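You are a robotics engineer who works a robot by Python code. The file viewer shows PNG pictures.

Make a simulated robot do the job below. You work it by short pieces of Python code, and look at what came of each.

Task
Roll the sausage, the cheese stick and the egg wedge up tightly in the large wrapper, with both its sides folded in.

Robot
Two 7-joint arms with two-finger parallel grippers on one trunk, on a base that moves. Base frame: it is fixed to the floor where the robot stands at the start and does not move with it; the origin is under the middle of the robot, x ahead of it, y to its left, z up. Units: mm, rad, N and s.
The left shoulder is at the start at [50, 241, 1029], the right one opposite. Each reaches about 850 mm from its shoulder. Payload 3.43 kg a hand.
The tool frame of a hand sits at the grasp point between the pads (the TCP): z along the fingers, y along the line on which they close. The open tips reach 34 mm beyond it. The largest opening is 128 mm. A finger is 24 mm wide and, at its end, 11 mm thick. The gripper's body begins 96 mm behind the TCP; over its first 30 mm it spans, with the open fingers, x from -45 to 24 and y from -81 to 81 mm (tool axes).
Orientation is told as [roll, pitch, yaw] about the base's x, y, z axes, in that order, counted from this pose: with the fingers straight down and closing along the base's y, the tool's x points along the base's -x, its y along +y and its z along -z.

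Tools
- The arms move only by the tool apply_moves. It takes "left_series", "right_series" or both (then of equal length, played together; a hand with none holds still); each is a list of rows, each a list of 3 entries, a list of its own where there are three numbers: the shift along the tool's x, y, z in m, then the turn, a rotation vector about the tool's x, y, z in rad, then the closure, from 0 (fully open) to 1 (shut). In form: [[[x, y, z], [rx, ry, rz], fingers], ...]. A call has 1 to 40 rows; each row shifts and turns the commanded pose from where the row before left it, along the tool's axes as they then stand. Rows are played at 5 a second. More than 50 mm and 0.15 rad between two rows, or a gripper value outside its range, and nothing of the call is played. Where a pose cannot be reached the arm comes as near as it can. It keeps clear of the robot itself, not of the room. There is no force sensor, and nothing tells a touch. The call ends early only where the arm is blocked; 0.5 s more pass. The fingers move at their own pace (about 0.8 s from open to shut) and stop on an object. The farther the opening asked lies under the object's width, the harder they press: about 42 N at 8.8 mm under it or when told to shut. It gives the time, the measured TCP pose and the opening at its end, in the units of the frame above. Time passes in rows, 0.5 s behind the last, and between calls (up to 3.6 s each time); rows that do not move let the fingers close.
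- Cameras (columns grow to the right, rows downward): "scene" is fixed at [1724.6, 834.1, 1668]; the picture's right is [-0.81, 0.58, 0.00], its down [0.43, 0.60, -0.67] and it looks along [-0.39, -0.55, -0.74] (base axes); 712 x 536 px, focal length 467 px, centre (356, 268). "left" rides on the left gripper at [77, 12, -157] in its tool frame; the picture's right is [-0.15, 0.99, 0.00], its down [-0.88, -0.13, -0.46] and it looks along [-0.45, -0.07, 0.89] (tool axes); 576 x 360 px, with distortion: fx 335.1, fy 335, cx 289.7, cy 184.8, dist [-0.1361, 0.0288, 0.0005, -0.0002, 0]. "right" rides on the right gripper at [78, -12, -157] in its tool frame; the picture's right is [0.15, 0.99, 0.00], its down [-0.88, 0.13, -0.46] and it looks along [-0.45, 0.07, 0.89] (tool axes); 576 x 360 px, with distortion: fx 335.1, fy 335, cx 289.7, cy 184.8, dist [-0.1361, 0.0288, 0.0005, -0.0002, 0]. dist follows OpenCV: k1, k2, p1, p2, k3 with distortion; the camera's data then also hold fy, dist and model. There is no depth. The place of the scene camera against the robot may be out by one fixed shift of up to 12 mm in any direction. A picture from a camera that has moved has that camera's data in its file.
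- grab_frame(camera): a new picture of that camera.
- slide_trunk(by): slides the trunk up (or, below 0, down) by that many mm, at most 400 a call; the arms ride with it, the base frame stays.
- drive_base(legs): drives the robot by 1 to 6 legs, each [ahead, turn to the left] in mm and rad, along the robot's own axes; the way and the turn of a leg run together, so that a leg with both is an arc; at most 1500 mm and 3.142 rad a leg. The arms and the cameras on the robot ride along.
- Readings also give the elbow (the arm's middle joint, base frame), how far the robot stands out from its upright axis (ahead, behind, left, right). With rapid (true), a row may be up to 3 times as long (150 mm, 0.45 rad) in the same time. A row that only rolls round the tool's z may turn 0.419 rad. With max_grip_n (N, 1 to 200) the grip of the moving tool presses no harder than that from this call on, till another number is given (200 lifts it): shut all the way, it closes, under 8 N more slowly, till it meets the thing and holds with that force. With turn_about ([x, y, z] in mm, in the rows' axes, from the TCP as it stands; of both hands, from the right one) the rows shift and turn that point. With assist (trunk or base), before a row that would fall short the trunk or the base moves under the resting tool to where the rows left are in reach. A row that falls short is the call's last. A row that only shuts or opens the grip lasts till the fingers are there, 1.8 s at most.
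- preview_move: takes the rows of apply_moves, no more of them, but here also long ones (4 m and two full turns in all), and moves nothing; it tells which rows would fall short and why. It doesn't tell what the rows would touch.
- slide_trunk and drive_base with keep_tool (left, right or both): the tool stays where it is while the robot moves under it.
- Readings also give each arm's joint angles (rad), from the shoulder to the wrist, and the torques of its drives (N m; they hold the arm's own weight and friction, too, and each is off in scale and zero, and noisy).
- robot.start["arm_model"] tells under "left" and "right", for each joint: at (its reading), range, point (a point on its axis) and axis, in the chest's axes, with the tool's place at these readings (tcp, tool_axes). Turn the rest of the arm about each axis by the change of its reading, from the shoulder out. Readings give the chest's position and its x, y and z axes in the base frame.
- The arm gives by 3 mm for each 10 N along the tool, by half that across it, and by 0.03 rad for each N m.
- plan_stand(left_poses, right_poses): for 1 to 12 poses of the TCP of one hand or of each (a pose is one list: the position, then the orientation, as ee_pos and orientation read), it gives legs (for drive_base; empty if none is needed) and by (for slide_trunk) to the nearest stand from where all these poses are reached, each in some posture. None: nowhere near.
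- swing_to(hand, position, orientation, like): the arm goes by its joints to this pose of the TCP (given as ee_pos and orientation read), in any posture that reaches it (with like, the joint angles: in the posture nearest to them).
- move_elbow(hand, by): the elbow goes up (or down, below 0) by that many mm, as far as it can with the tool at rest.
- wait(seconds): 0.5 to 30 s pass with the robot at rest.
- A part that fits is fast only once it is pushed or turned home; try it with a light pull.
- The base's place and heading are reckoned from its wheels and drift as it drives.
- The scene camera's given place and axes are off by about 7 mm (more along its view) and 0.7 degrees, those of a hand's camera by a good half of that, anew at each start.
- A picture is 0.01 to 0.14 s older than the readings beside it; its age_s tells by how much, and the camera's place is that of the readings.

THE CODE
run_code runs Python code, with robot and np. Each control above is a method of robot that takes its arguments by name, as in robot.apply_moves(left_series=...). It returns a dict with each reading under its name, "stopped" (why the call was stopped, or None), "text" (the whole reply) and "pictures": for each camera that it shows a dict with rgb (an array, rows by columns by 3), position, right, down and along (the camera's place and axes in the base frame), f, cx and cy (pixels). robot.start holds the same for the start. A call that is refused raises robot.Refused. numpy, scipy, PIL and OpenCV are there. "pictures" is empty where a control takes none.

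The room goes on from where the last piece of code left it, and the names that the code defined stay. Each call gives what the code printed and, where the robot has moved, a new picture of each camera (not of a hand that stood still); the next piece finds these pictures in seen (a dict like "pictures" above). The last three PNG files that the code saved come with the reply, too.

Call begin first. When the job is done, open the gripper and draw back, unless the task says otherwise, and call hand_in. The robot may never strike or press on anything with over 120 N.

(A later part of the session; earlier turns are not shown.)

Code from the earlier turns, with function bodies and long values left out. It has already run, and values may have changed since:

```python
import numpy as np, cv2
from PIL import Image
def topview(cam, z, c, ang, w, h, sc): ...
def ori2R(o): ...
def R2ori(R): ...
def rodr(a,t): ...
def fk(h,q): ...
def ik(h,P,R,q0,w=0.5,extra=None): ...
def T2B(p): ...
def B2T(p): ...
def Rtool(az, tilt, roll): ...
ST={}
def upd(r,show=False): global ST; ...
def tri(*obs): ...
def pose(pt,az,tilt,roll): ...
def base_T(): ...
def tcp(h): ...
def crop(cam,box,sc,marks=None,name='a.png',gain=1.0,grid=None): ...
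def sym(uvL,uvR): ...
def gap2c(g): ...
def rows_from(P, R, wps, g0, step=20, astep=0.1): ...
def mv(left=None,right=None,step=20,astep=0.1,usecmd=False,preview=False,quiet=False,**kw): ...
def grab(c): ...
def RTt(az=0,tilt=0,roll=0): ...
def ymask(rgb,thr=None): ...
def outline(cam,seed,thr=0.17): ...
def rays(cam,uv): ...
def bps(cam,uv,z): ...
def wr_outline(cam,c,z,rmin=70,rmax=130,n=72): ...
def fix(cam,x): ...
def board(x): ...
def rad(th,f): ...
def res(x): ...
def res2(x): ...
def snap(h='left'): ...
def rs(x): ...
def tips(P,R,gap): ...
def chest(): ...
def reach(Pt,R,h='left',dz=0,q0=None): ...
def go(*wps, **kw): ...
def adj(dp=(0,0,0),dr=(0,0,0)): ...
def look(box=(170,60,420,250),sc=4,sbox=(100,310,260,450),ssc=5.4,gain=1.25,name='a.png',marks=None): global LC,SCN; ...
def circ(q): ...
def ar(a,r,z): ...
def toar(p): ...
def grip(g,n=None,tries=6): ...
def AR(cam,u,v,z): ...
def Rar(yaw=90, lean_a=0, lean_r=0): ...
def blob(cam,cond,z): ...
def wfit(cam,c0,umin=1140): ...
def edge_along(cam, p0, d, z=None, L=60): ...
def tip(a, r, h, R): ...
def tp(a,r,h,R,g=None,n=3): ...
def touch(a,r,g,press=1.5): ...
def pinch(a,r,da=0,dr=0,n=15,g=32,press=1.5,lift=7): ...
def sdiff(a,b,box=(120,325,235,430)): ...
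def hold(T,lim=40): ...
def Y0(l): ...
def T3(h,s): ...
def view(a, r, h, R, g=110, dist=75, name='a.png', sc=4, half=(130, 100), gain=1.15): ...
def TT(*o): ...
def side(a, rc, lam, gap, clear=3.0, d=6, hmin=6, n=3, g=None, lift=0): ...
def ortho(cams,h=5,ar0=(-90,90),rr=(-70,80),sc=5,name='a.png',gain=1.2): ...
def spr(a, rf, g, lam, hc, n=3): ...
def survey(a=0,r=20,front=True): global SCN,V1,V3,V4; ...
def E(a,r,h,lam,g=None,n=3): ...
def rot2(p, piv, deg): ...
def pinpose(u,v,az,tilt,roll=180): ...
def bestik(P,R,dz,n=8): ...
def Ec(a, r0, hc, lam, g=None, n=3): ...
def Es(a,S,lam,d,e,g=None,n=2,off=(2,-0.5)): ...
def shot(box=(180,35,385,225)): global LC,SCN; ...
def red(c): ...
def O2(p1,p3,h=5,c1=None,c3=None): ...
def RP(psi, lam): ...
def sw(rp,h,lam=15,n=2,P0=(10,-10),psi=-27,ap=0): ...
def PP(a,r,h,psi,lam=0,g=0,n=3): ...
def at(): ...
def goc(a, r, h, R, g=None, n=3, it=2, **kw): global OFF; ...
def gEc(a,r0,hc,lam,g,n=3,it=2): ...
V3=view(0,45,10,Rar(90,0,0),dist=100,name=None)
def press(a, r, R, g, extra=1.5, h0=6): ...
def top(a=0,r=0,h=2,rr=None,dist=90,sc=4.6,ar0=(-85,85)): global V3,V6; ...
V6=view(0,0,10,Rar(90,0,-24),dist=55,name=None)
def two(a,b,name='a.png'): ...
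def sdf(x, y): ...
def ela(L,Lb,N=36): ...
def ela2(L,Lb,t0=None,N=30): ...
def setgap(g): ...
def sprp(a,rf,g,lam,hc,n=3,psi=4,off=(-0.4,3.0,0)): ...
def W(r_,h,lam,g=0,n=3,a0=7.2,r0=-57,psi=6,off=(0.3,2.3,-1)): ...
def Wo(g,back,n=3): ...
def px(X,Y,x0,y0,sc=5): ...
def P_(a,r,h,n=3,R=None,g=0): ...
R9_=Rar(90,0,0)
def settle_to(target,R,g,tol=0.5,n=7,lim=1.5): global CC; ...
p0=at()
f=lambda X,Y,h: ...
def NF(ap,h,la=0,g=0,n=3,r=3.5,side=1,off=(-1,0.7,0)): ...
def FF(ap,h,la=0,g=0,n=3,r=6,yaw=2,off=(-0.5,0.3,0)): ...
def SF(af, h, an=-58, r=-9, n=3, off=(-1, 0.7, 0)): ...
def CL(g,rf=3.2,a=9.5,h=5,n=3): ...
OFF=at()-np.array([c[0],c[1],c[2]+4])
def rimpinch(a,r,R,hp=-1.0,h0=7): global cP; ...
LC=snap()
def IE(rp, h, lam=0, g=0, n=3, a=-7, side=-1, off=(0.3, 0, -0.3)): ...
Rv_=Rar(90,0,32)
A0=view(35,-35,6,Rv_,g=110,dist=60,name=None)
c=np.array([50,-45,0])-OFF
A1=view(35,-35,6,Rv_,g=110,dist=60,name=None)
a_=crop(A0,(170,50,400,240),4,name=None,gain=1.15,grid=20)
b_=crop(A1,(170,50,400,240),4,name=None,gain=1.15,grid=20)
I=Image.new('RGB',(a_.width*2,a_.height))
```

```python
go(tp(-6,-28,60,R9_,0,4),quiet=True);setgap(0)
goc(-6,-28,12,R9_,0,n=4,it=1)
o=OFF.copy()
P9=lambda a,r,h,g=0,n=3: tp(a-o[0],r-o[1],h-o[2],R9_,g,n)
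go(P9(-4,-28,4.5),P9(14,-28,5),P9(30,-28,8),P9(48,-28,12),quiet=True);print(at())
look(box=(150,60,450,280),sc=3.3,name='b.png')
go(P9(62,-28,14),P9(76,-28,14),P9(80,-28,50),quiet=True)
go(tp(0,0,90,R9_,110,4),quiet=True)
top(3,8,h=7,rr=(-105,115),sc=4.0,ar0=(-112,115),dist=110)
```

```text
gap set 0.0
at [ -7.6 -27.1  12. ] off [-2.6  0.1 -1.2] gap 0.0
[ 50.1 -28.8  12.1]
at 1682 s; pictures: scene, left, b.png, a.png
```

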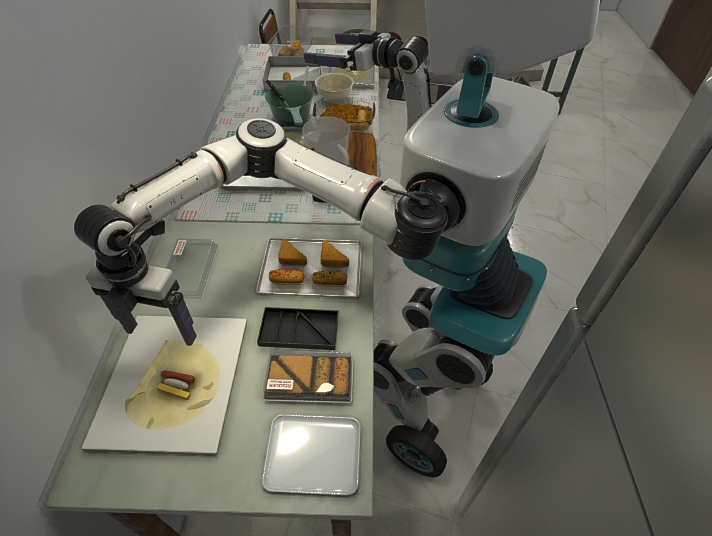

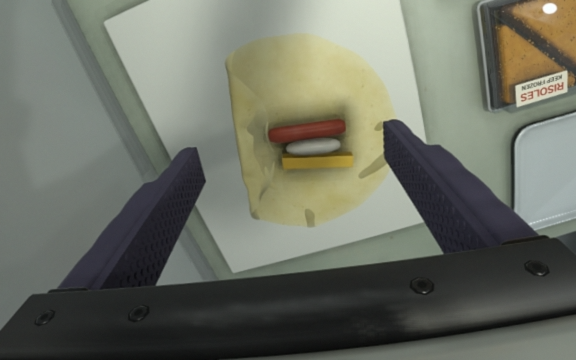

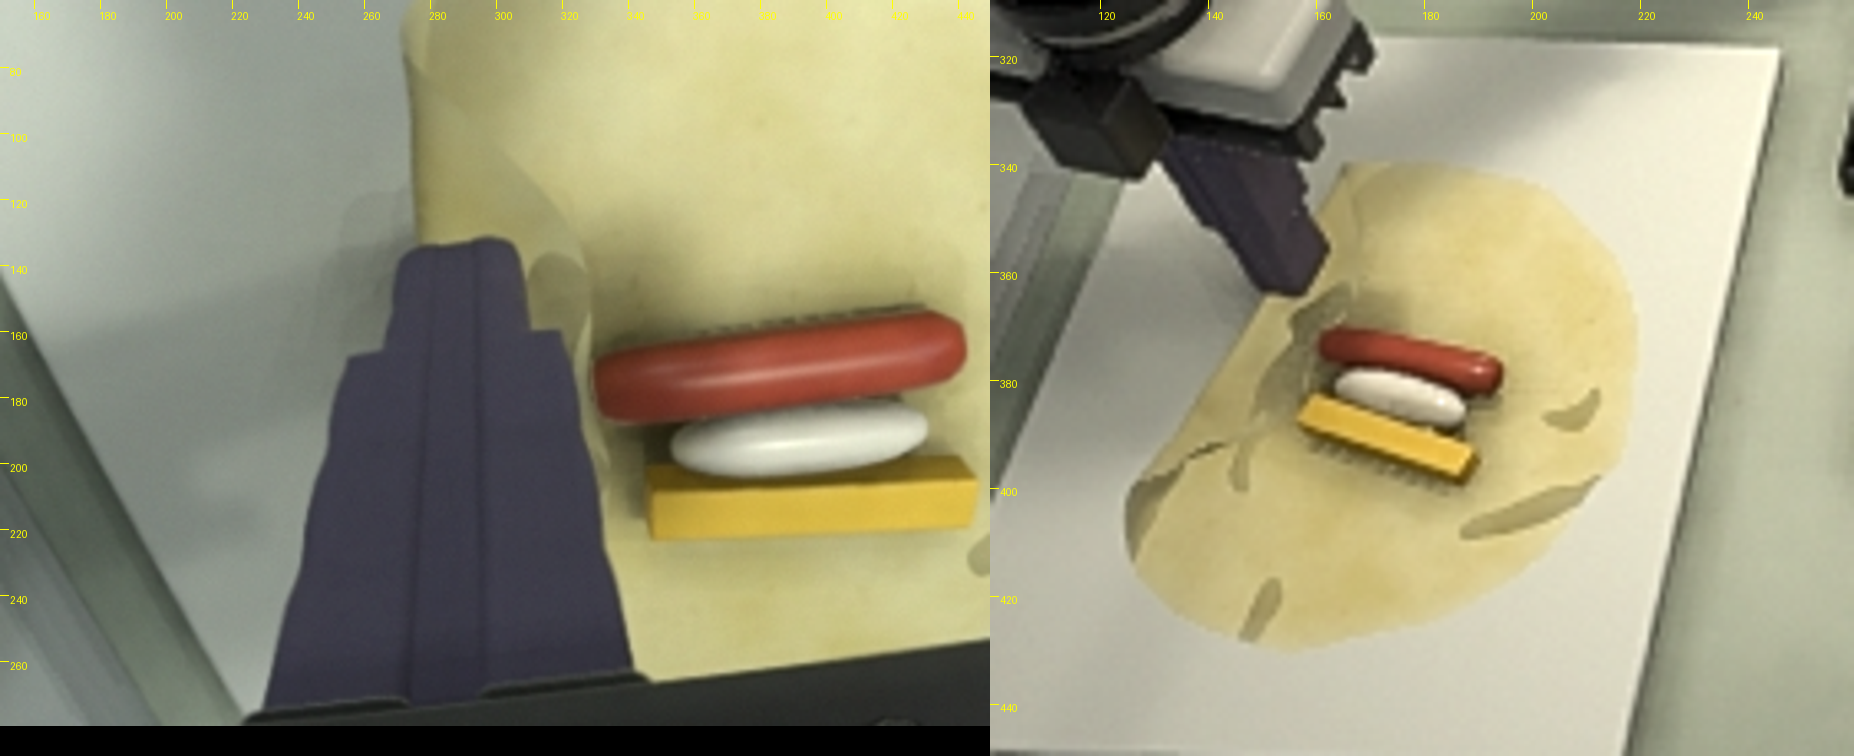

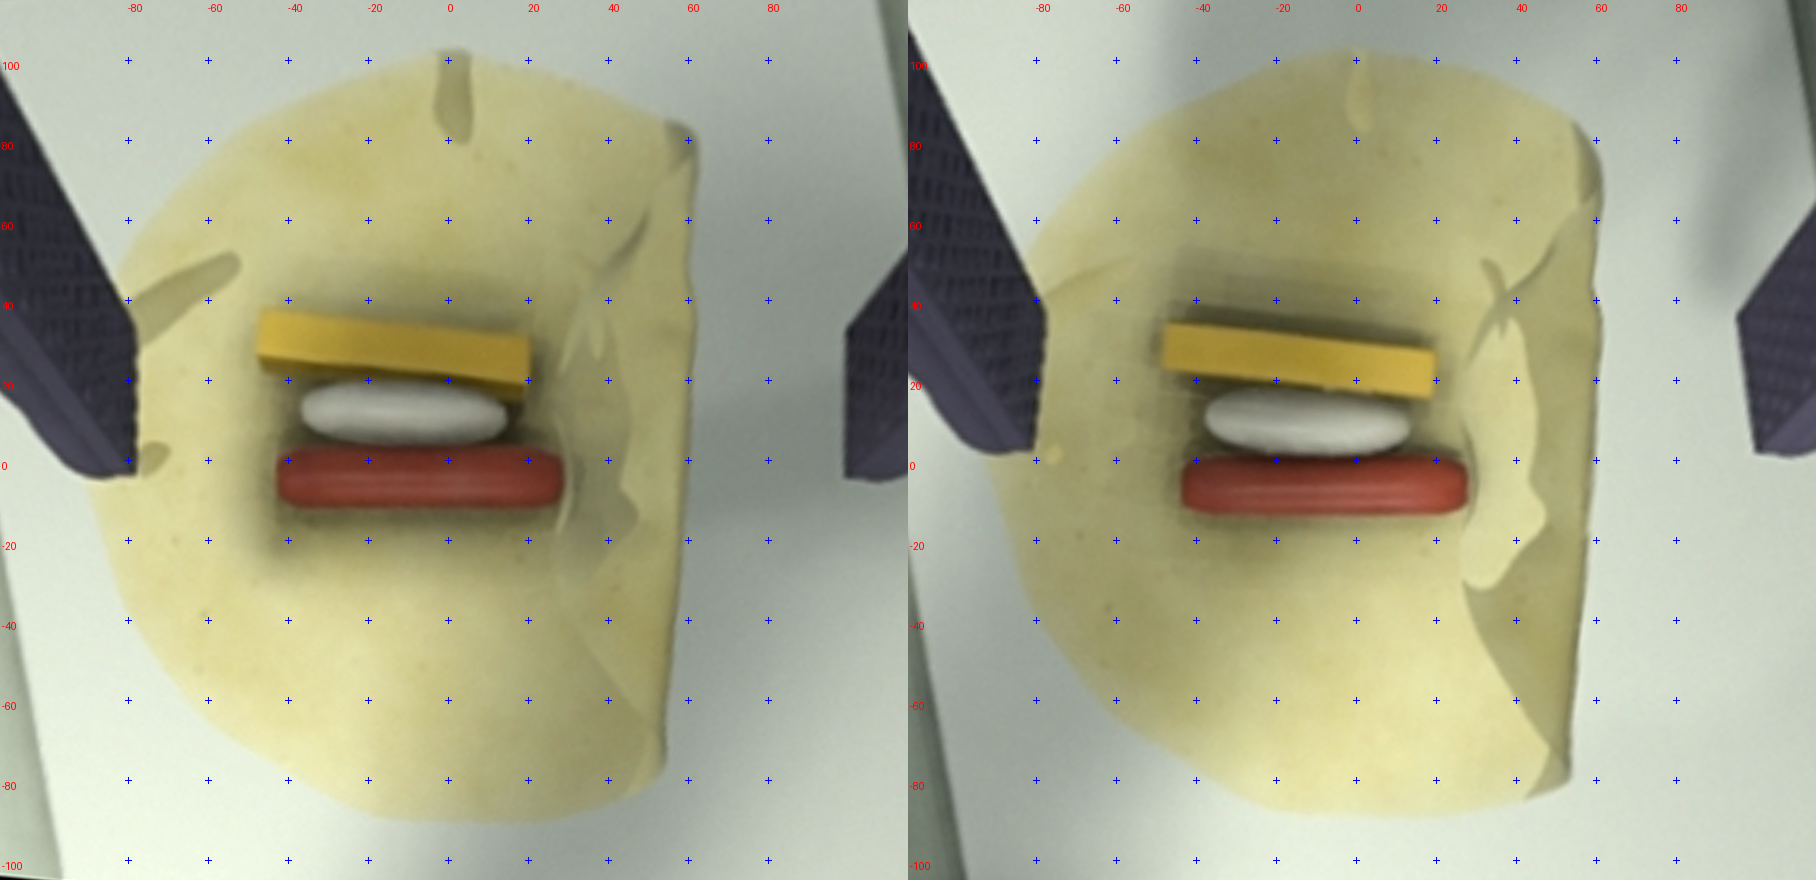

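```python
go(tp(18,-28,50,R9_,0,4),quiet=True);setgap(0)
goc(14,-28,10,R9_,0,n=4,it=1)
o=np.array([-0.5,0,-1.2])
go(P9(14,-28,1.3),P9(14,-28,1.3,n=1),quiet=True);print(at())
go(P9(26,-28,1.5),P9(38,-28,2.5),quiet=True);print(at())
look(box=(150,60,450,280),sc=3.3,name='b.png')
go(P9(50,-28,4),P9(64,-28,6),quiet=True);print(at())
look(box=(150,60,450,280),sc=3.3)
```

```text
gap set 0.0
at [ 16.  -29.   10.1] off [-0.6 -0.9 -1.1] gap 0.0
[ 13.5 -29.1   1.9]
[ 37.1 -28.6   1.6]
[ 62.4 -28.5   7.2]
at 1688 s; pictures: scene, left, b.png, a.png
```

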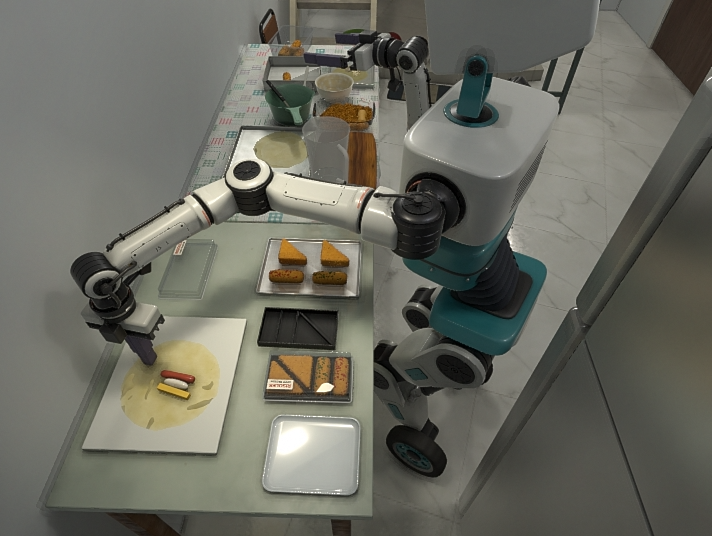

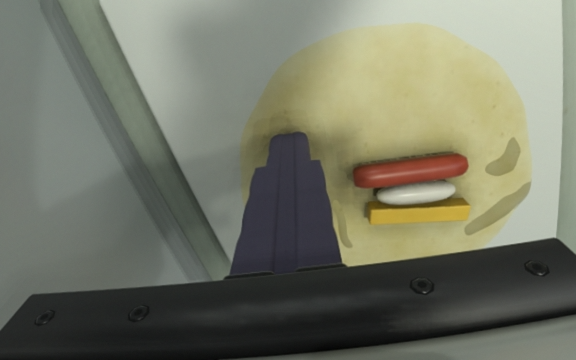

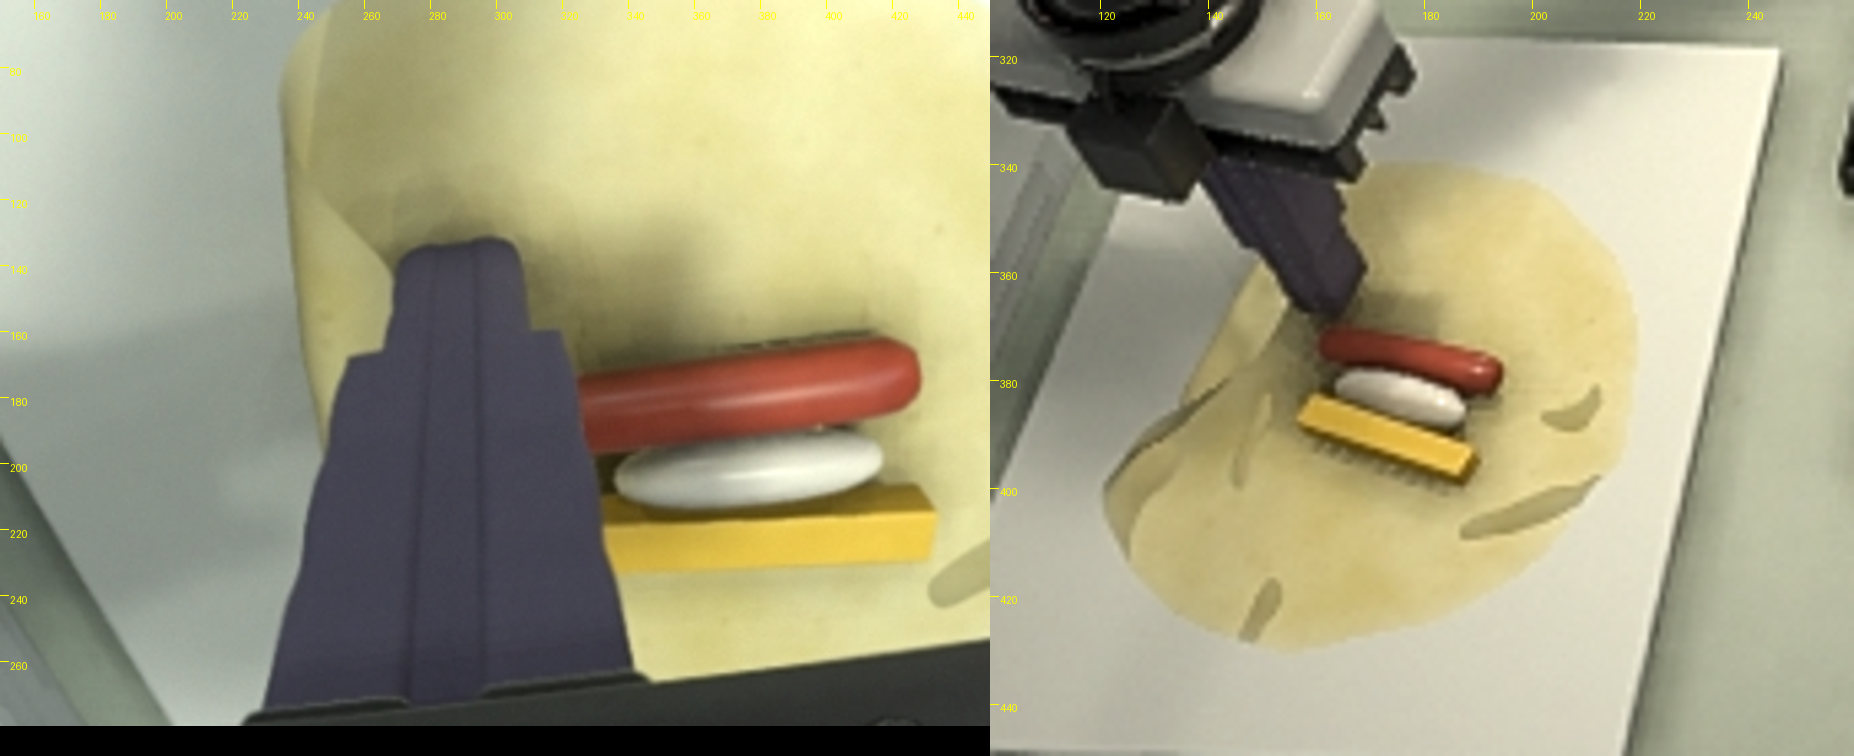

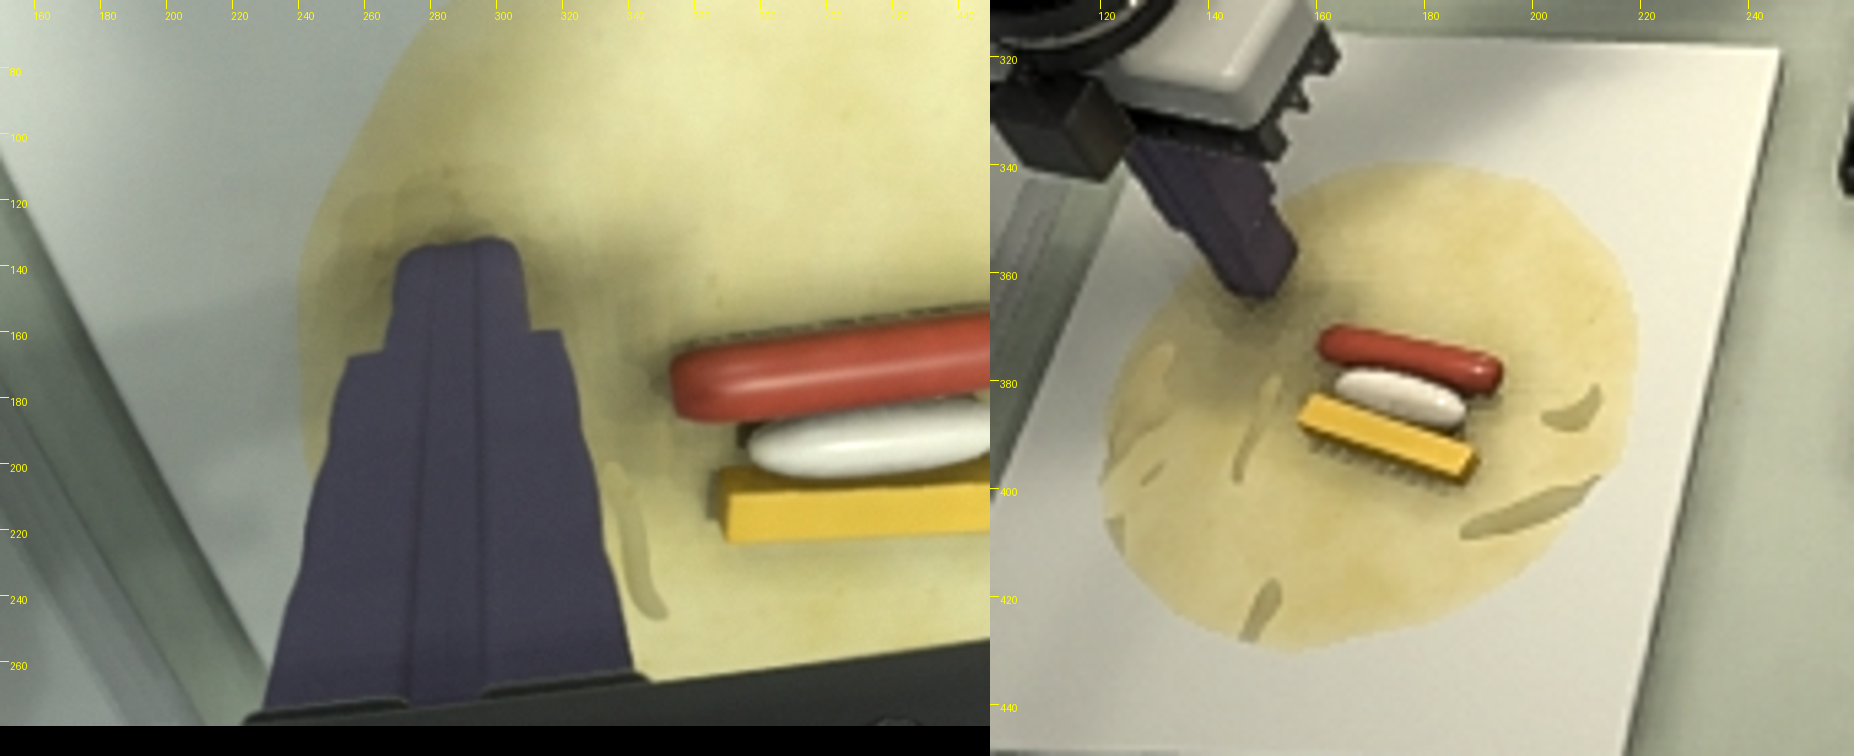

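```python
go(P9(60,-28,50),quiet=True)
go(tp(0,0,90,R9_,120,4),quiet=True)
top(3,8,h=1,rr=(-105,115),sc=4.0,ar0=(-112,115),dist=120)
ortho([V3,V6],h=10,rr=(-30,50),ar0=(-60,45),sc=8,name='b.png')
```

```text
at 1693 s; pictures: scene, left, a.png, b.png
```

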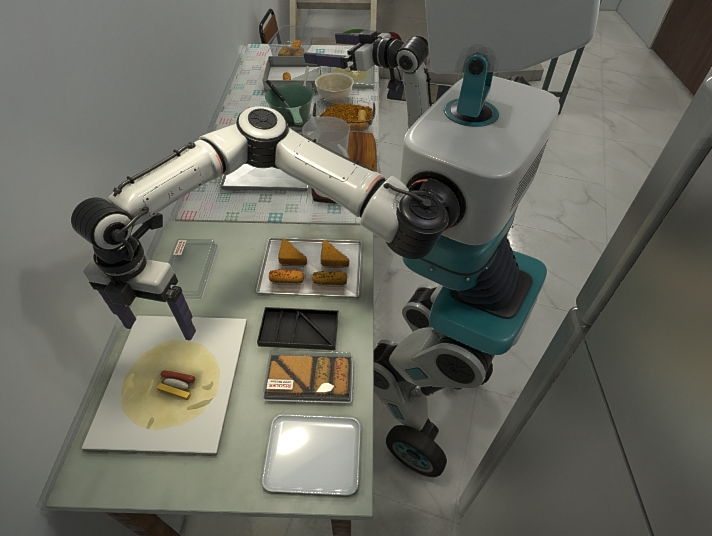

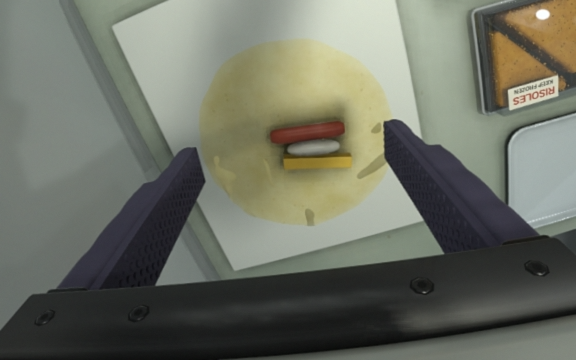

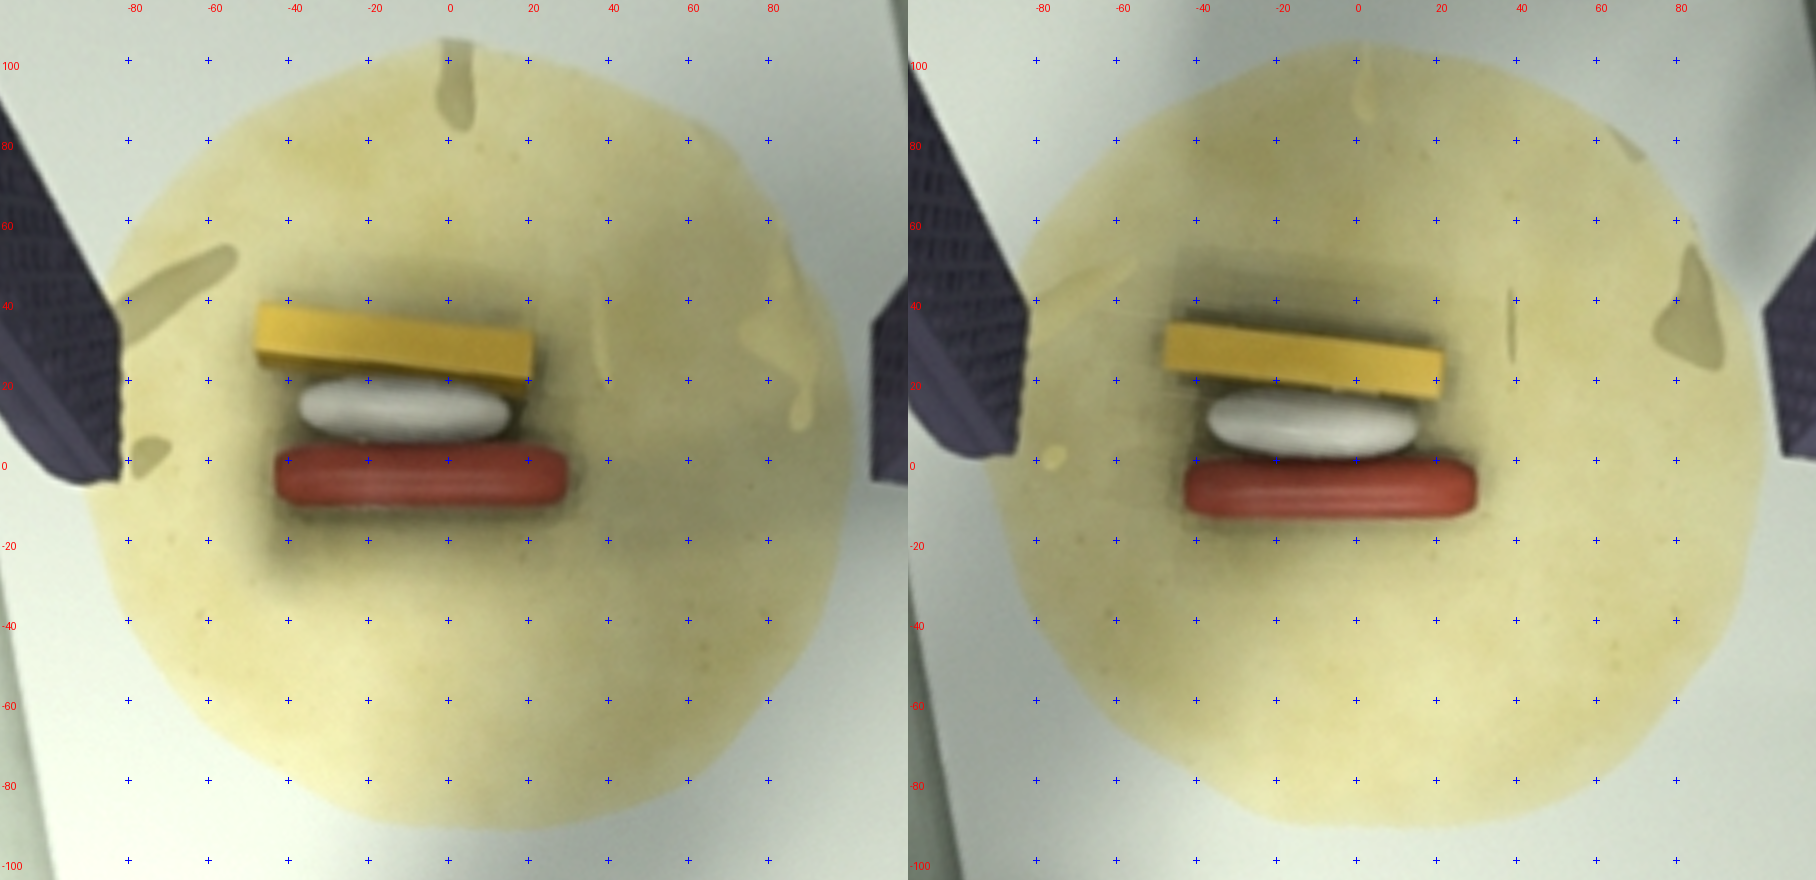

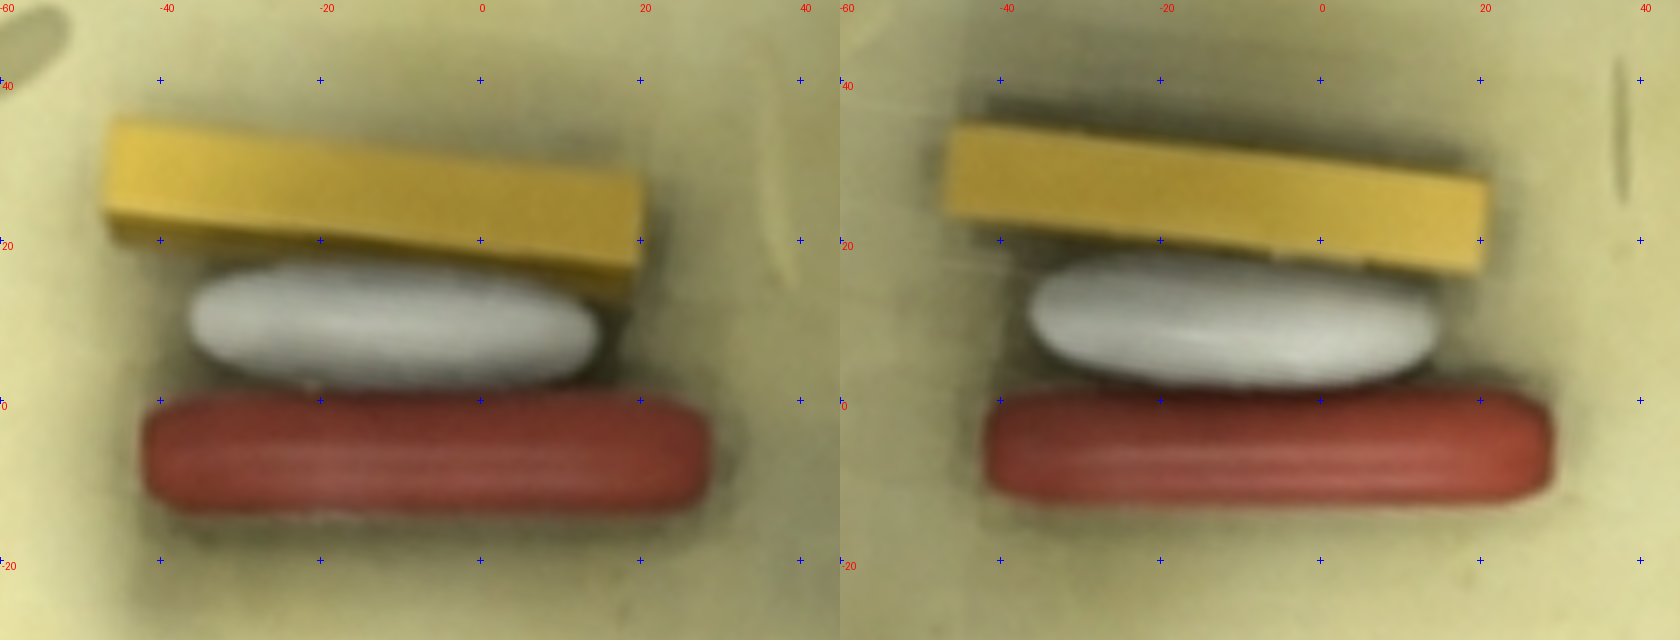

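```python
def epick(a,r,yaw,g,h=4.5,n=5):
    global p0,Rk
    Rk=Rar(yaw,0,0)
    go(tp(a,r,45,Rk,g+2,4),quiet=True);setgap(g)
    goc(a,r,24,Rk,g,n=3,it=1);goc(a,r,h+2.5,Rk,g,n=4,it=1);goc(a,r,h,Rk,g,n=2,it=1)
    grip(0,n,tries=12);p0=at();print('picked at',p0)
def eplace(a,r,yaw,g,lift=6,clear=1.0,up=True):
    c=p0-OFF;R=Rar(yaw,0,0)
    go(tp(c[0],c[1],c[2]+lift,Rk,0,3),quiet=True)
    goc(a,r,p0[2]+lift,R,0,n=5)
    if lift>7: goc(a,r,p0[2]+5,R,0,n=3)
    settle_to([a,r,p0[2]+clear],R,0)
    print('gap',ST['left_finger_gap'])
    setgap(g)
    if up: go(tp(CC[0],CC[1],42,R,g,4),quiet=True)
epick(-13.5,26,84,80)
look(box=(170,60,420,260),sc=3.8,name='b.png')
eplace(4.3,55,90,80)
look(box=(170,0,420,200),sc=3.8)
```

```text
gap set 80.2
at [-12.7  26.2  26.4] off [ 0.2 -0.7  1.3] gap 80.2
at [-13.4  25.2   5.2] off [ 0.3 -1.5 -0.5] gap 80.2
at [-13.3  25.6   5.1] off [ 0.5 -1.9  0.1] gap 80.2
gap 67.8
picked at [-13.3  25.7   5. ]
at [ 3.7 54.3 10.6] off [ 1.5 -1.9  0.5] gap 67.8
settled [ 4.2 55.2  6. ]
gap 67.8
gap set 79.6
at 1710 s; pictures: scene, left, b.png, a.png
```

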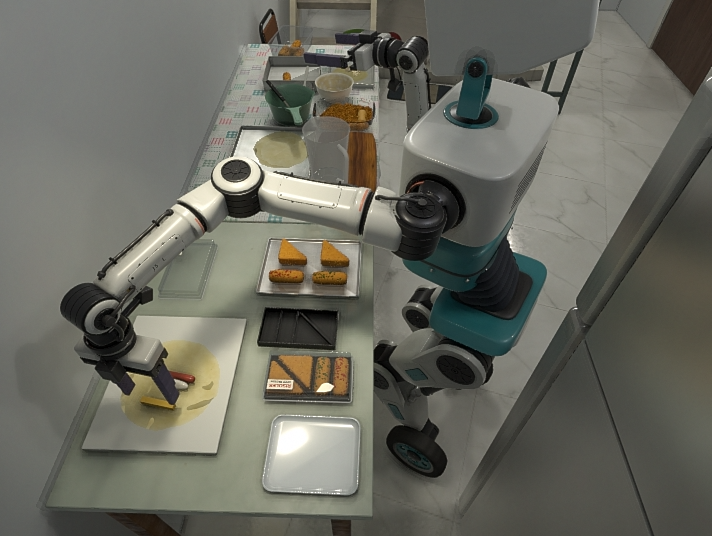

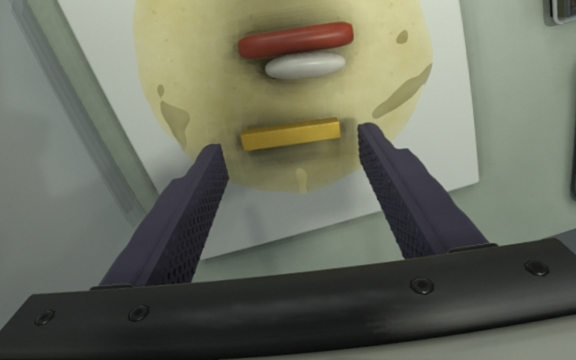

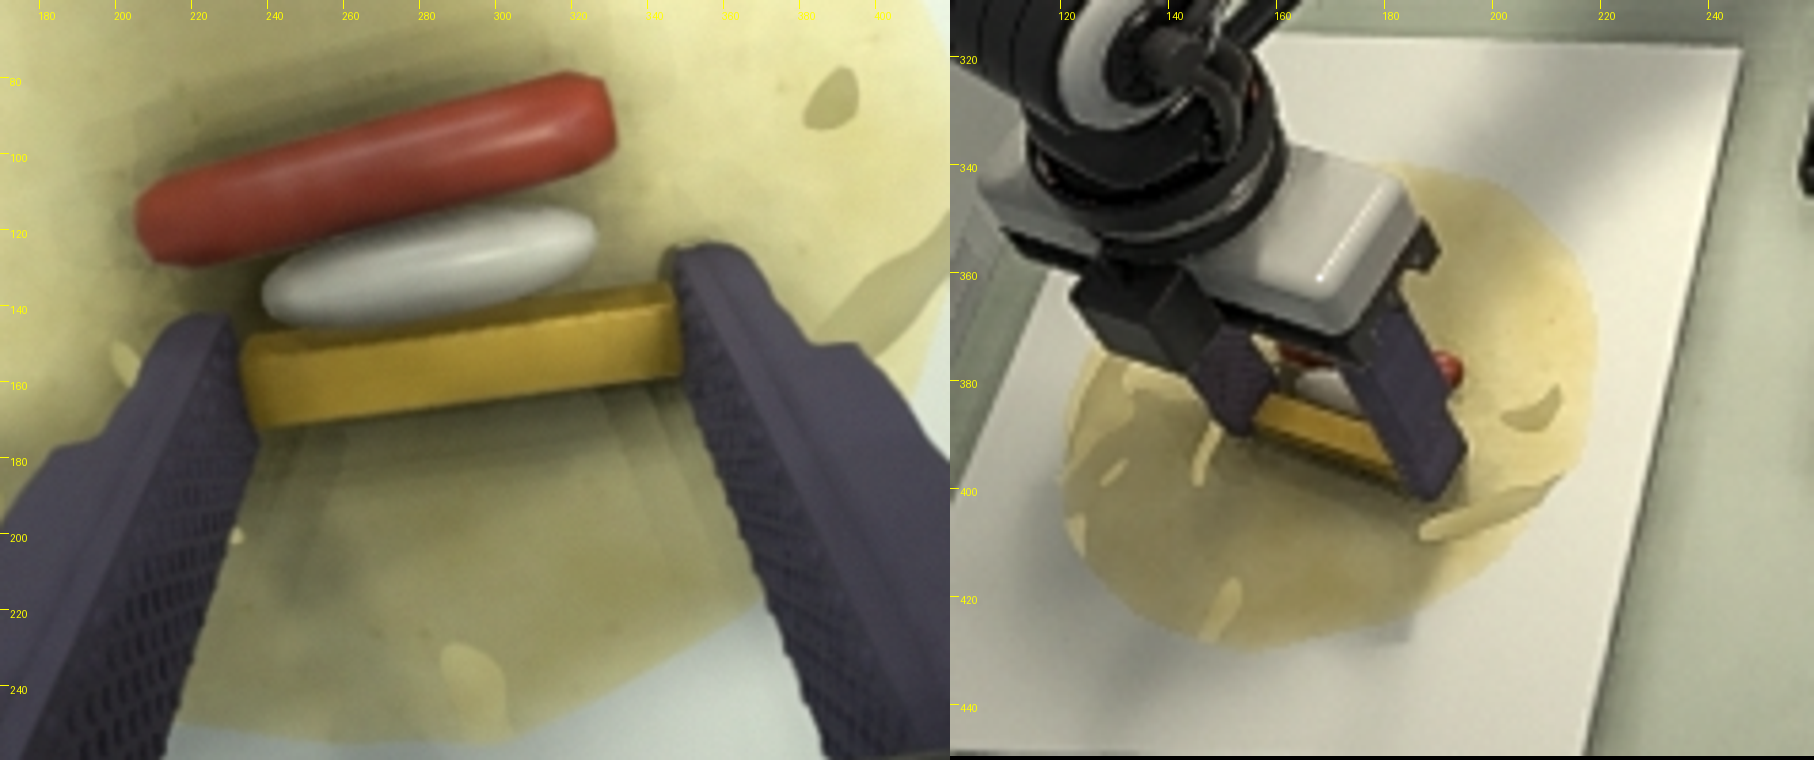

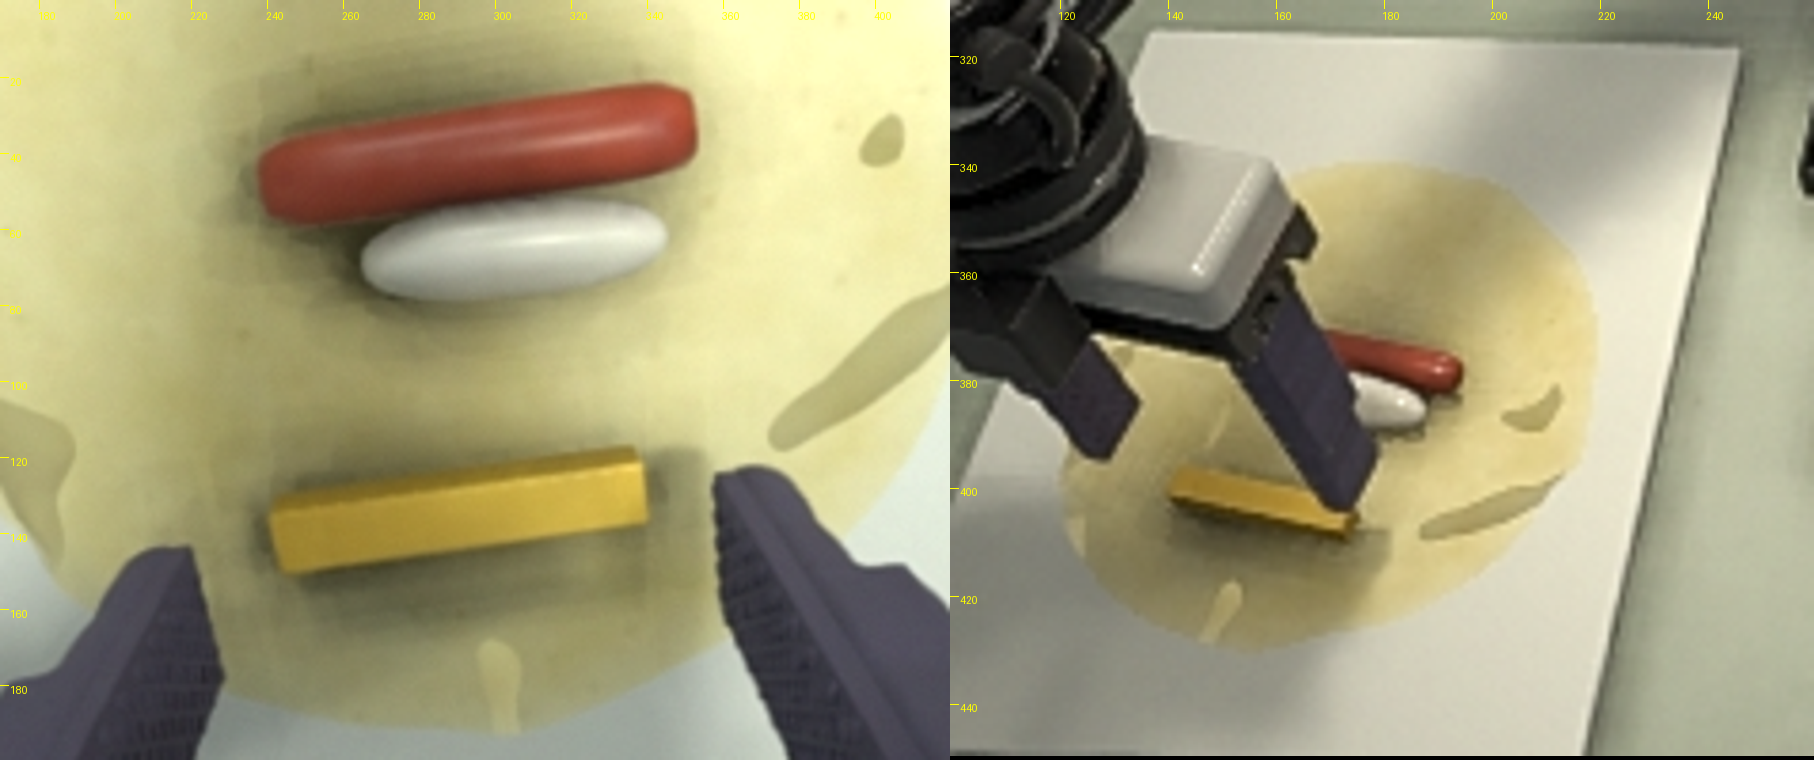

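```python
epick(-11,15.8,89,64,h=4.0,n=3)
look(box=(170,60,420,260),sc=3.8,name='b.png')
```

```text
gap set 63.6
at [-12.6  16.4  25.2] off [-0.1 -1.3  1.7] gap 63.6
at [-11.5  16.5   4.8] off [-0.6 -0.6 -0. ] gap 63.6
at [-11.1  15.9   4.5] off [-0.7 -0.5  0.5] gap 63.6
gap 51.1
picked at [-11.1  15.8   4.4]
at 1718 s; pictures: scene, left, b.png
```

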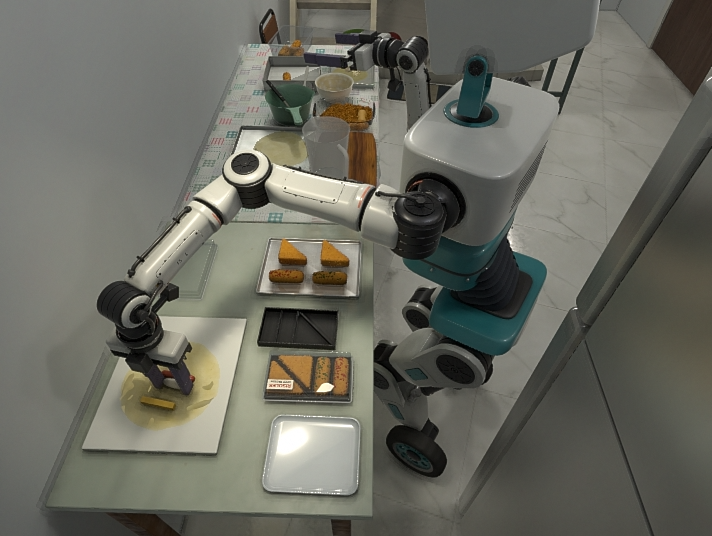

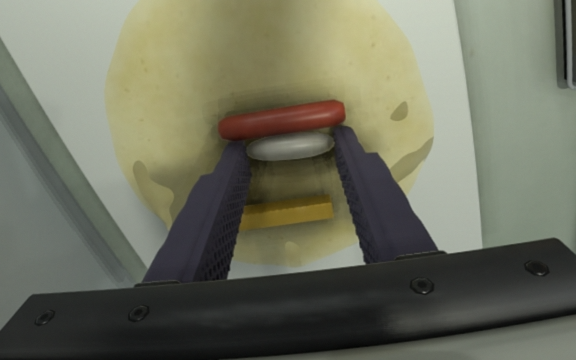

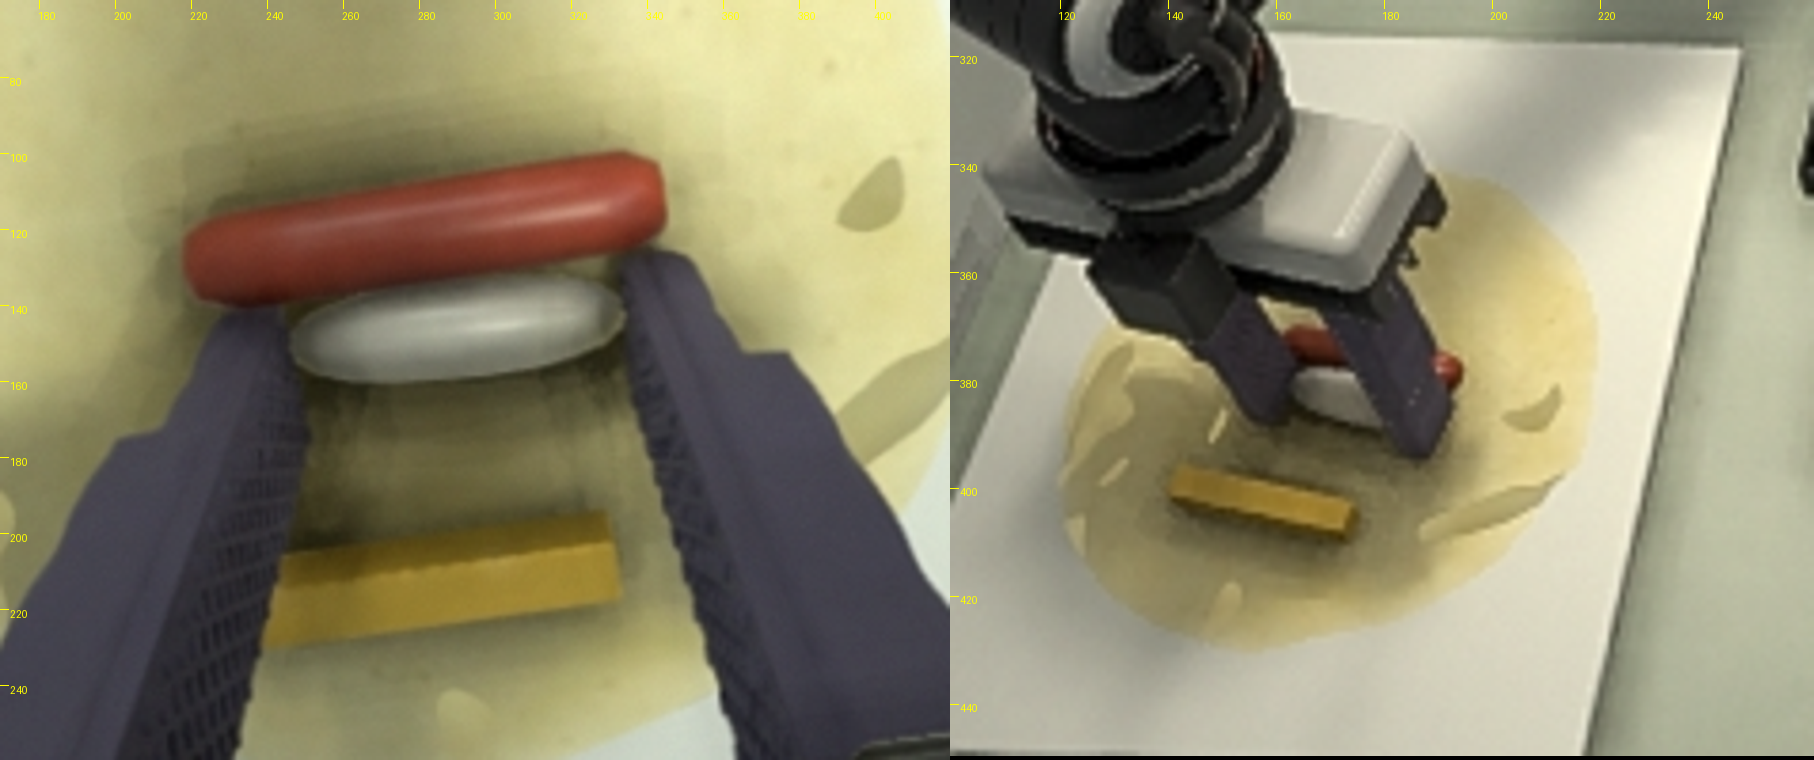

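```python
c=p0-OFF
go(tp(c[0],c[1]+1.5,c[2]+3,Rk,0,2),quiet=True)
eplace(4.3,-38,90,64,lift=22)
epick(-7,-6,90,84)
eplace(4.3,4,90,84,lift=6)
look(box=(170,20,420,220),sc=3.8)
```

```text
at [  4.9 -35.8  25.8] off [-0.1  1.3 -1.1] gap 51.1
at [  3.2 -38.1  10.4] off [-0.9 -1.   0.4] gap 51.1
settled [  5.1 -37.5   5.1]
gap 51.1
gap set 63.9
gap set 84.0
at [-5.3 -5.3 25.3] off [ 0.8 -0.3  1.7] gap 84.0
at [-6.9 -6.4  5.9] off [ 0.9 -0.7  0.6] gap 84.0
at [-8.4 -6.1  4.7] off [-0.5 -0.8  0.8] gap 84.0
gap 71.2
picked at [-8.3 -6.   4.6]
at [ 3.3  5.2 11.1] off [-1.  -1.2  0.7] gap 71.3
settled [3.5 3.4 5.1]
gap 71.3
gap set 84.4
at 1743 s; pictures: scene, left, a.png
```

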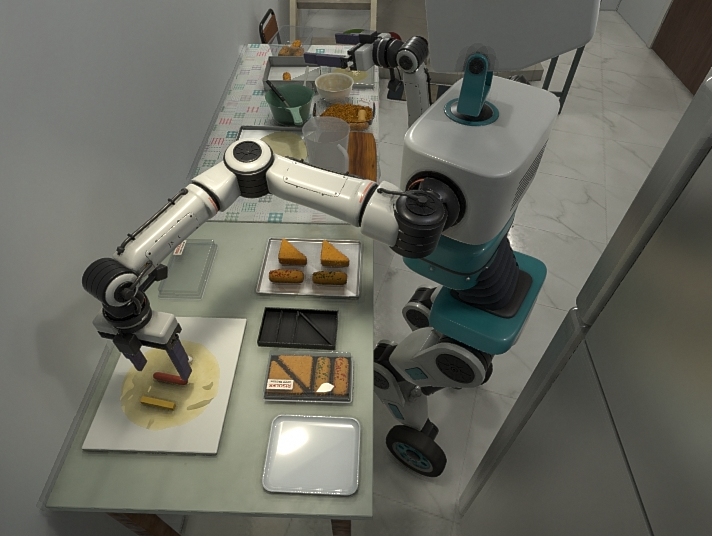

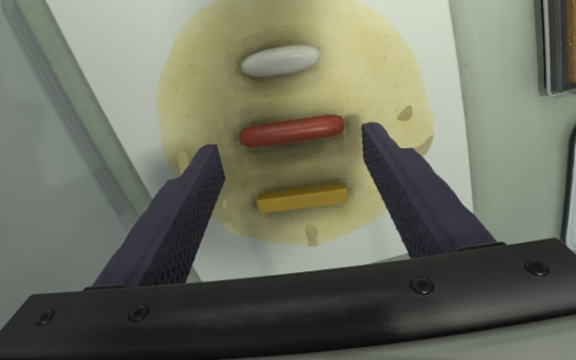

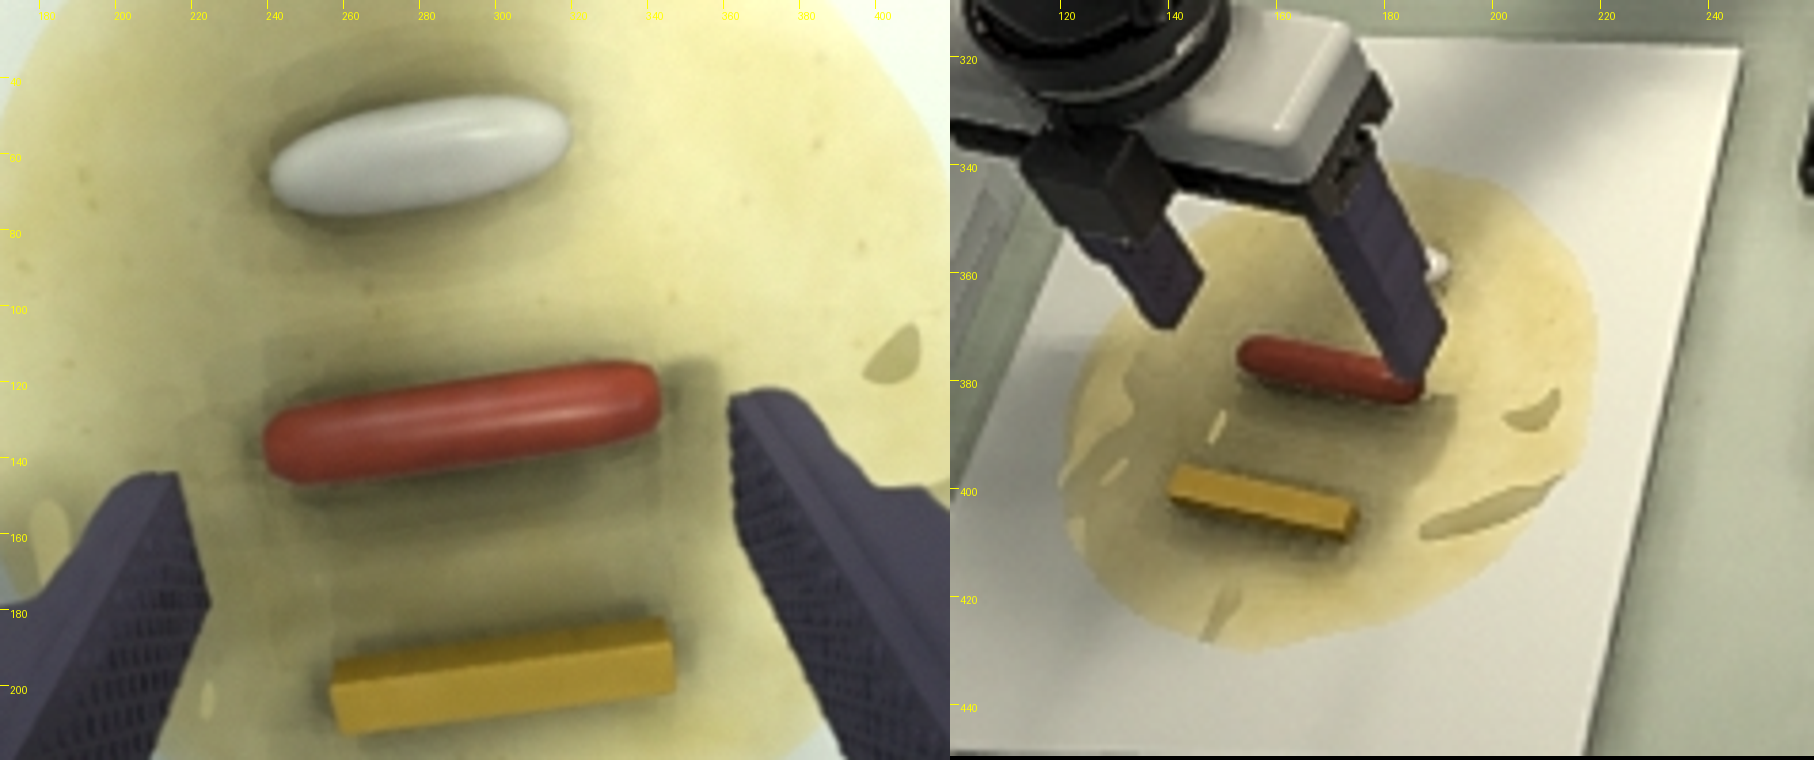

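```python
f=lambda X,Y,h: np.round(AR(LC,170+X/3.8-.5,20+Y/3.8-.5,793.2+h)[:2],1)
print('S ends',f(263,447,8.3),f(661,397,8.3))
print('S rear',f(310,484,8.3),f(620,440,8.3),'front',f(310,407,8.3),f(620,361,8.3))
print('C top front',f(331,686,12),f(671,640,12),'rear',f(339,735,12),f(675,690,12))
print('egg',f(270,178,7),f(570,132,7))
epick(4.2,62,90,80)
look(box=(170,20,420,220),sc=3.8)
```

```text
S ends [41.7  1.7] [-30.5   2.7]
S rear [34.6 10. ] [-22.5   9.7] front [31.8 -4.4] [-23.8  -4.9]
C top front [38.1 50.5] [-28.3  49.9] rear [38.6 61.8] [-28.4  61.1]
egg [ 31.  -44.5] [-19.5 -44.5]
gap set 80.7
at [ 4.1 61.2 24.2] off [-1.1 -2.   0.9] gap 80.7
at [ 6.6 63.1  6.2] off [ 1.3 -0.9  0.1] gap 80.7
at [ 1.9 62.9  4.7] off [-1.  -0.   0.3] gap 80.7
gap 67.5
picked at [ 1.9 62.9  4.8]
at 1751 s; pictures: scene, left, a.png
```

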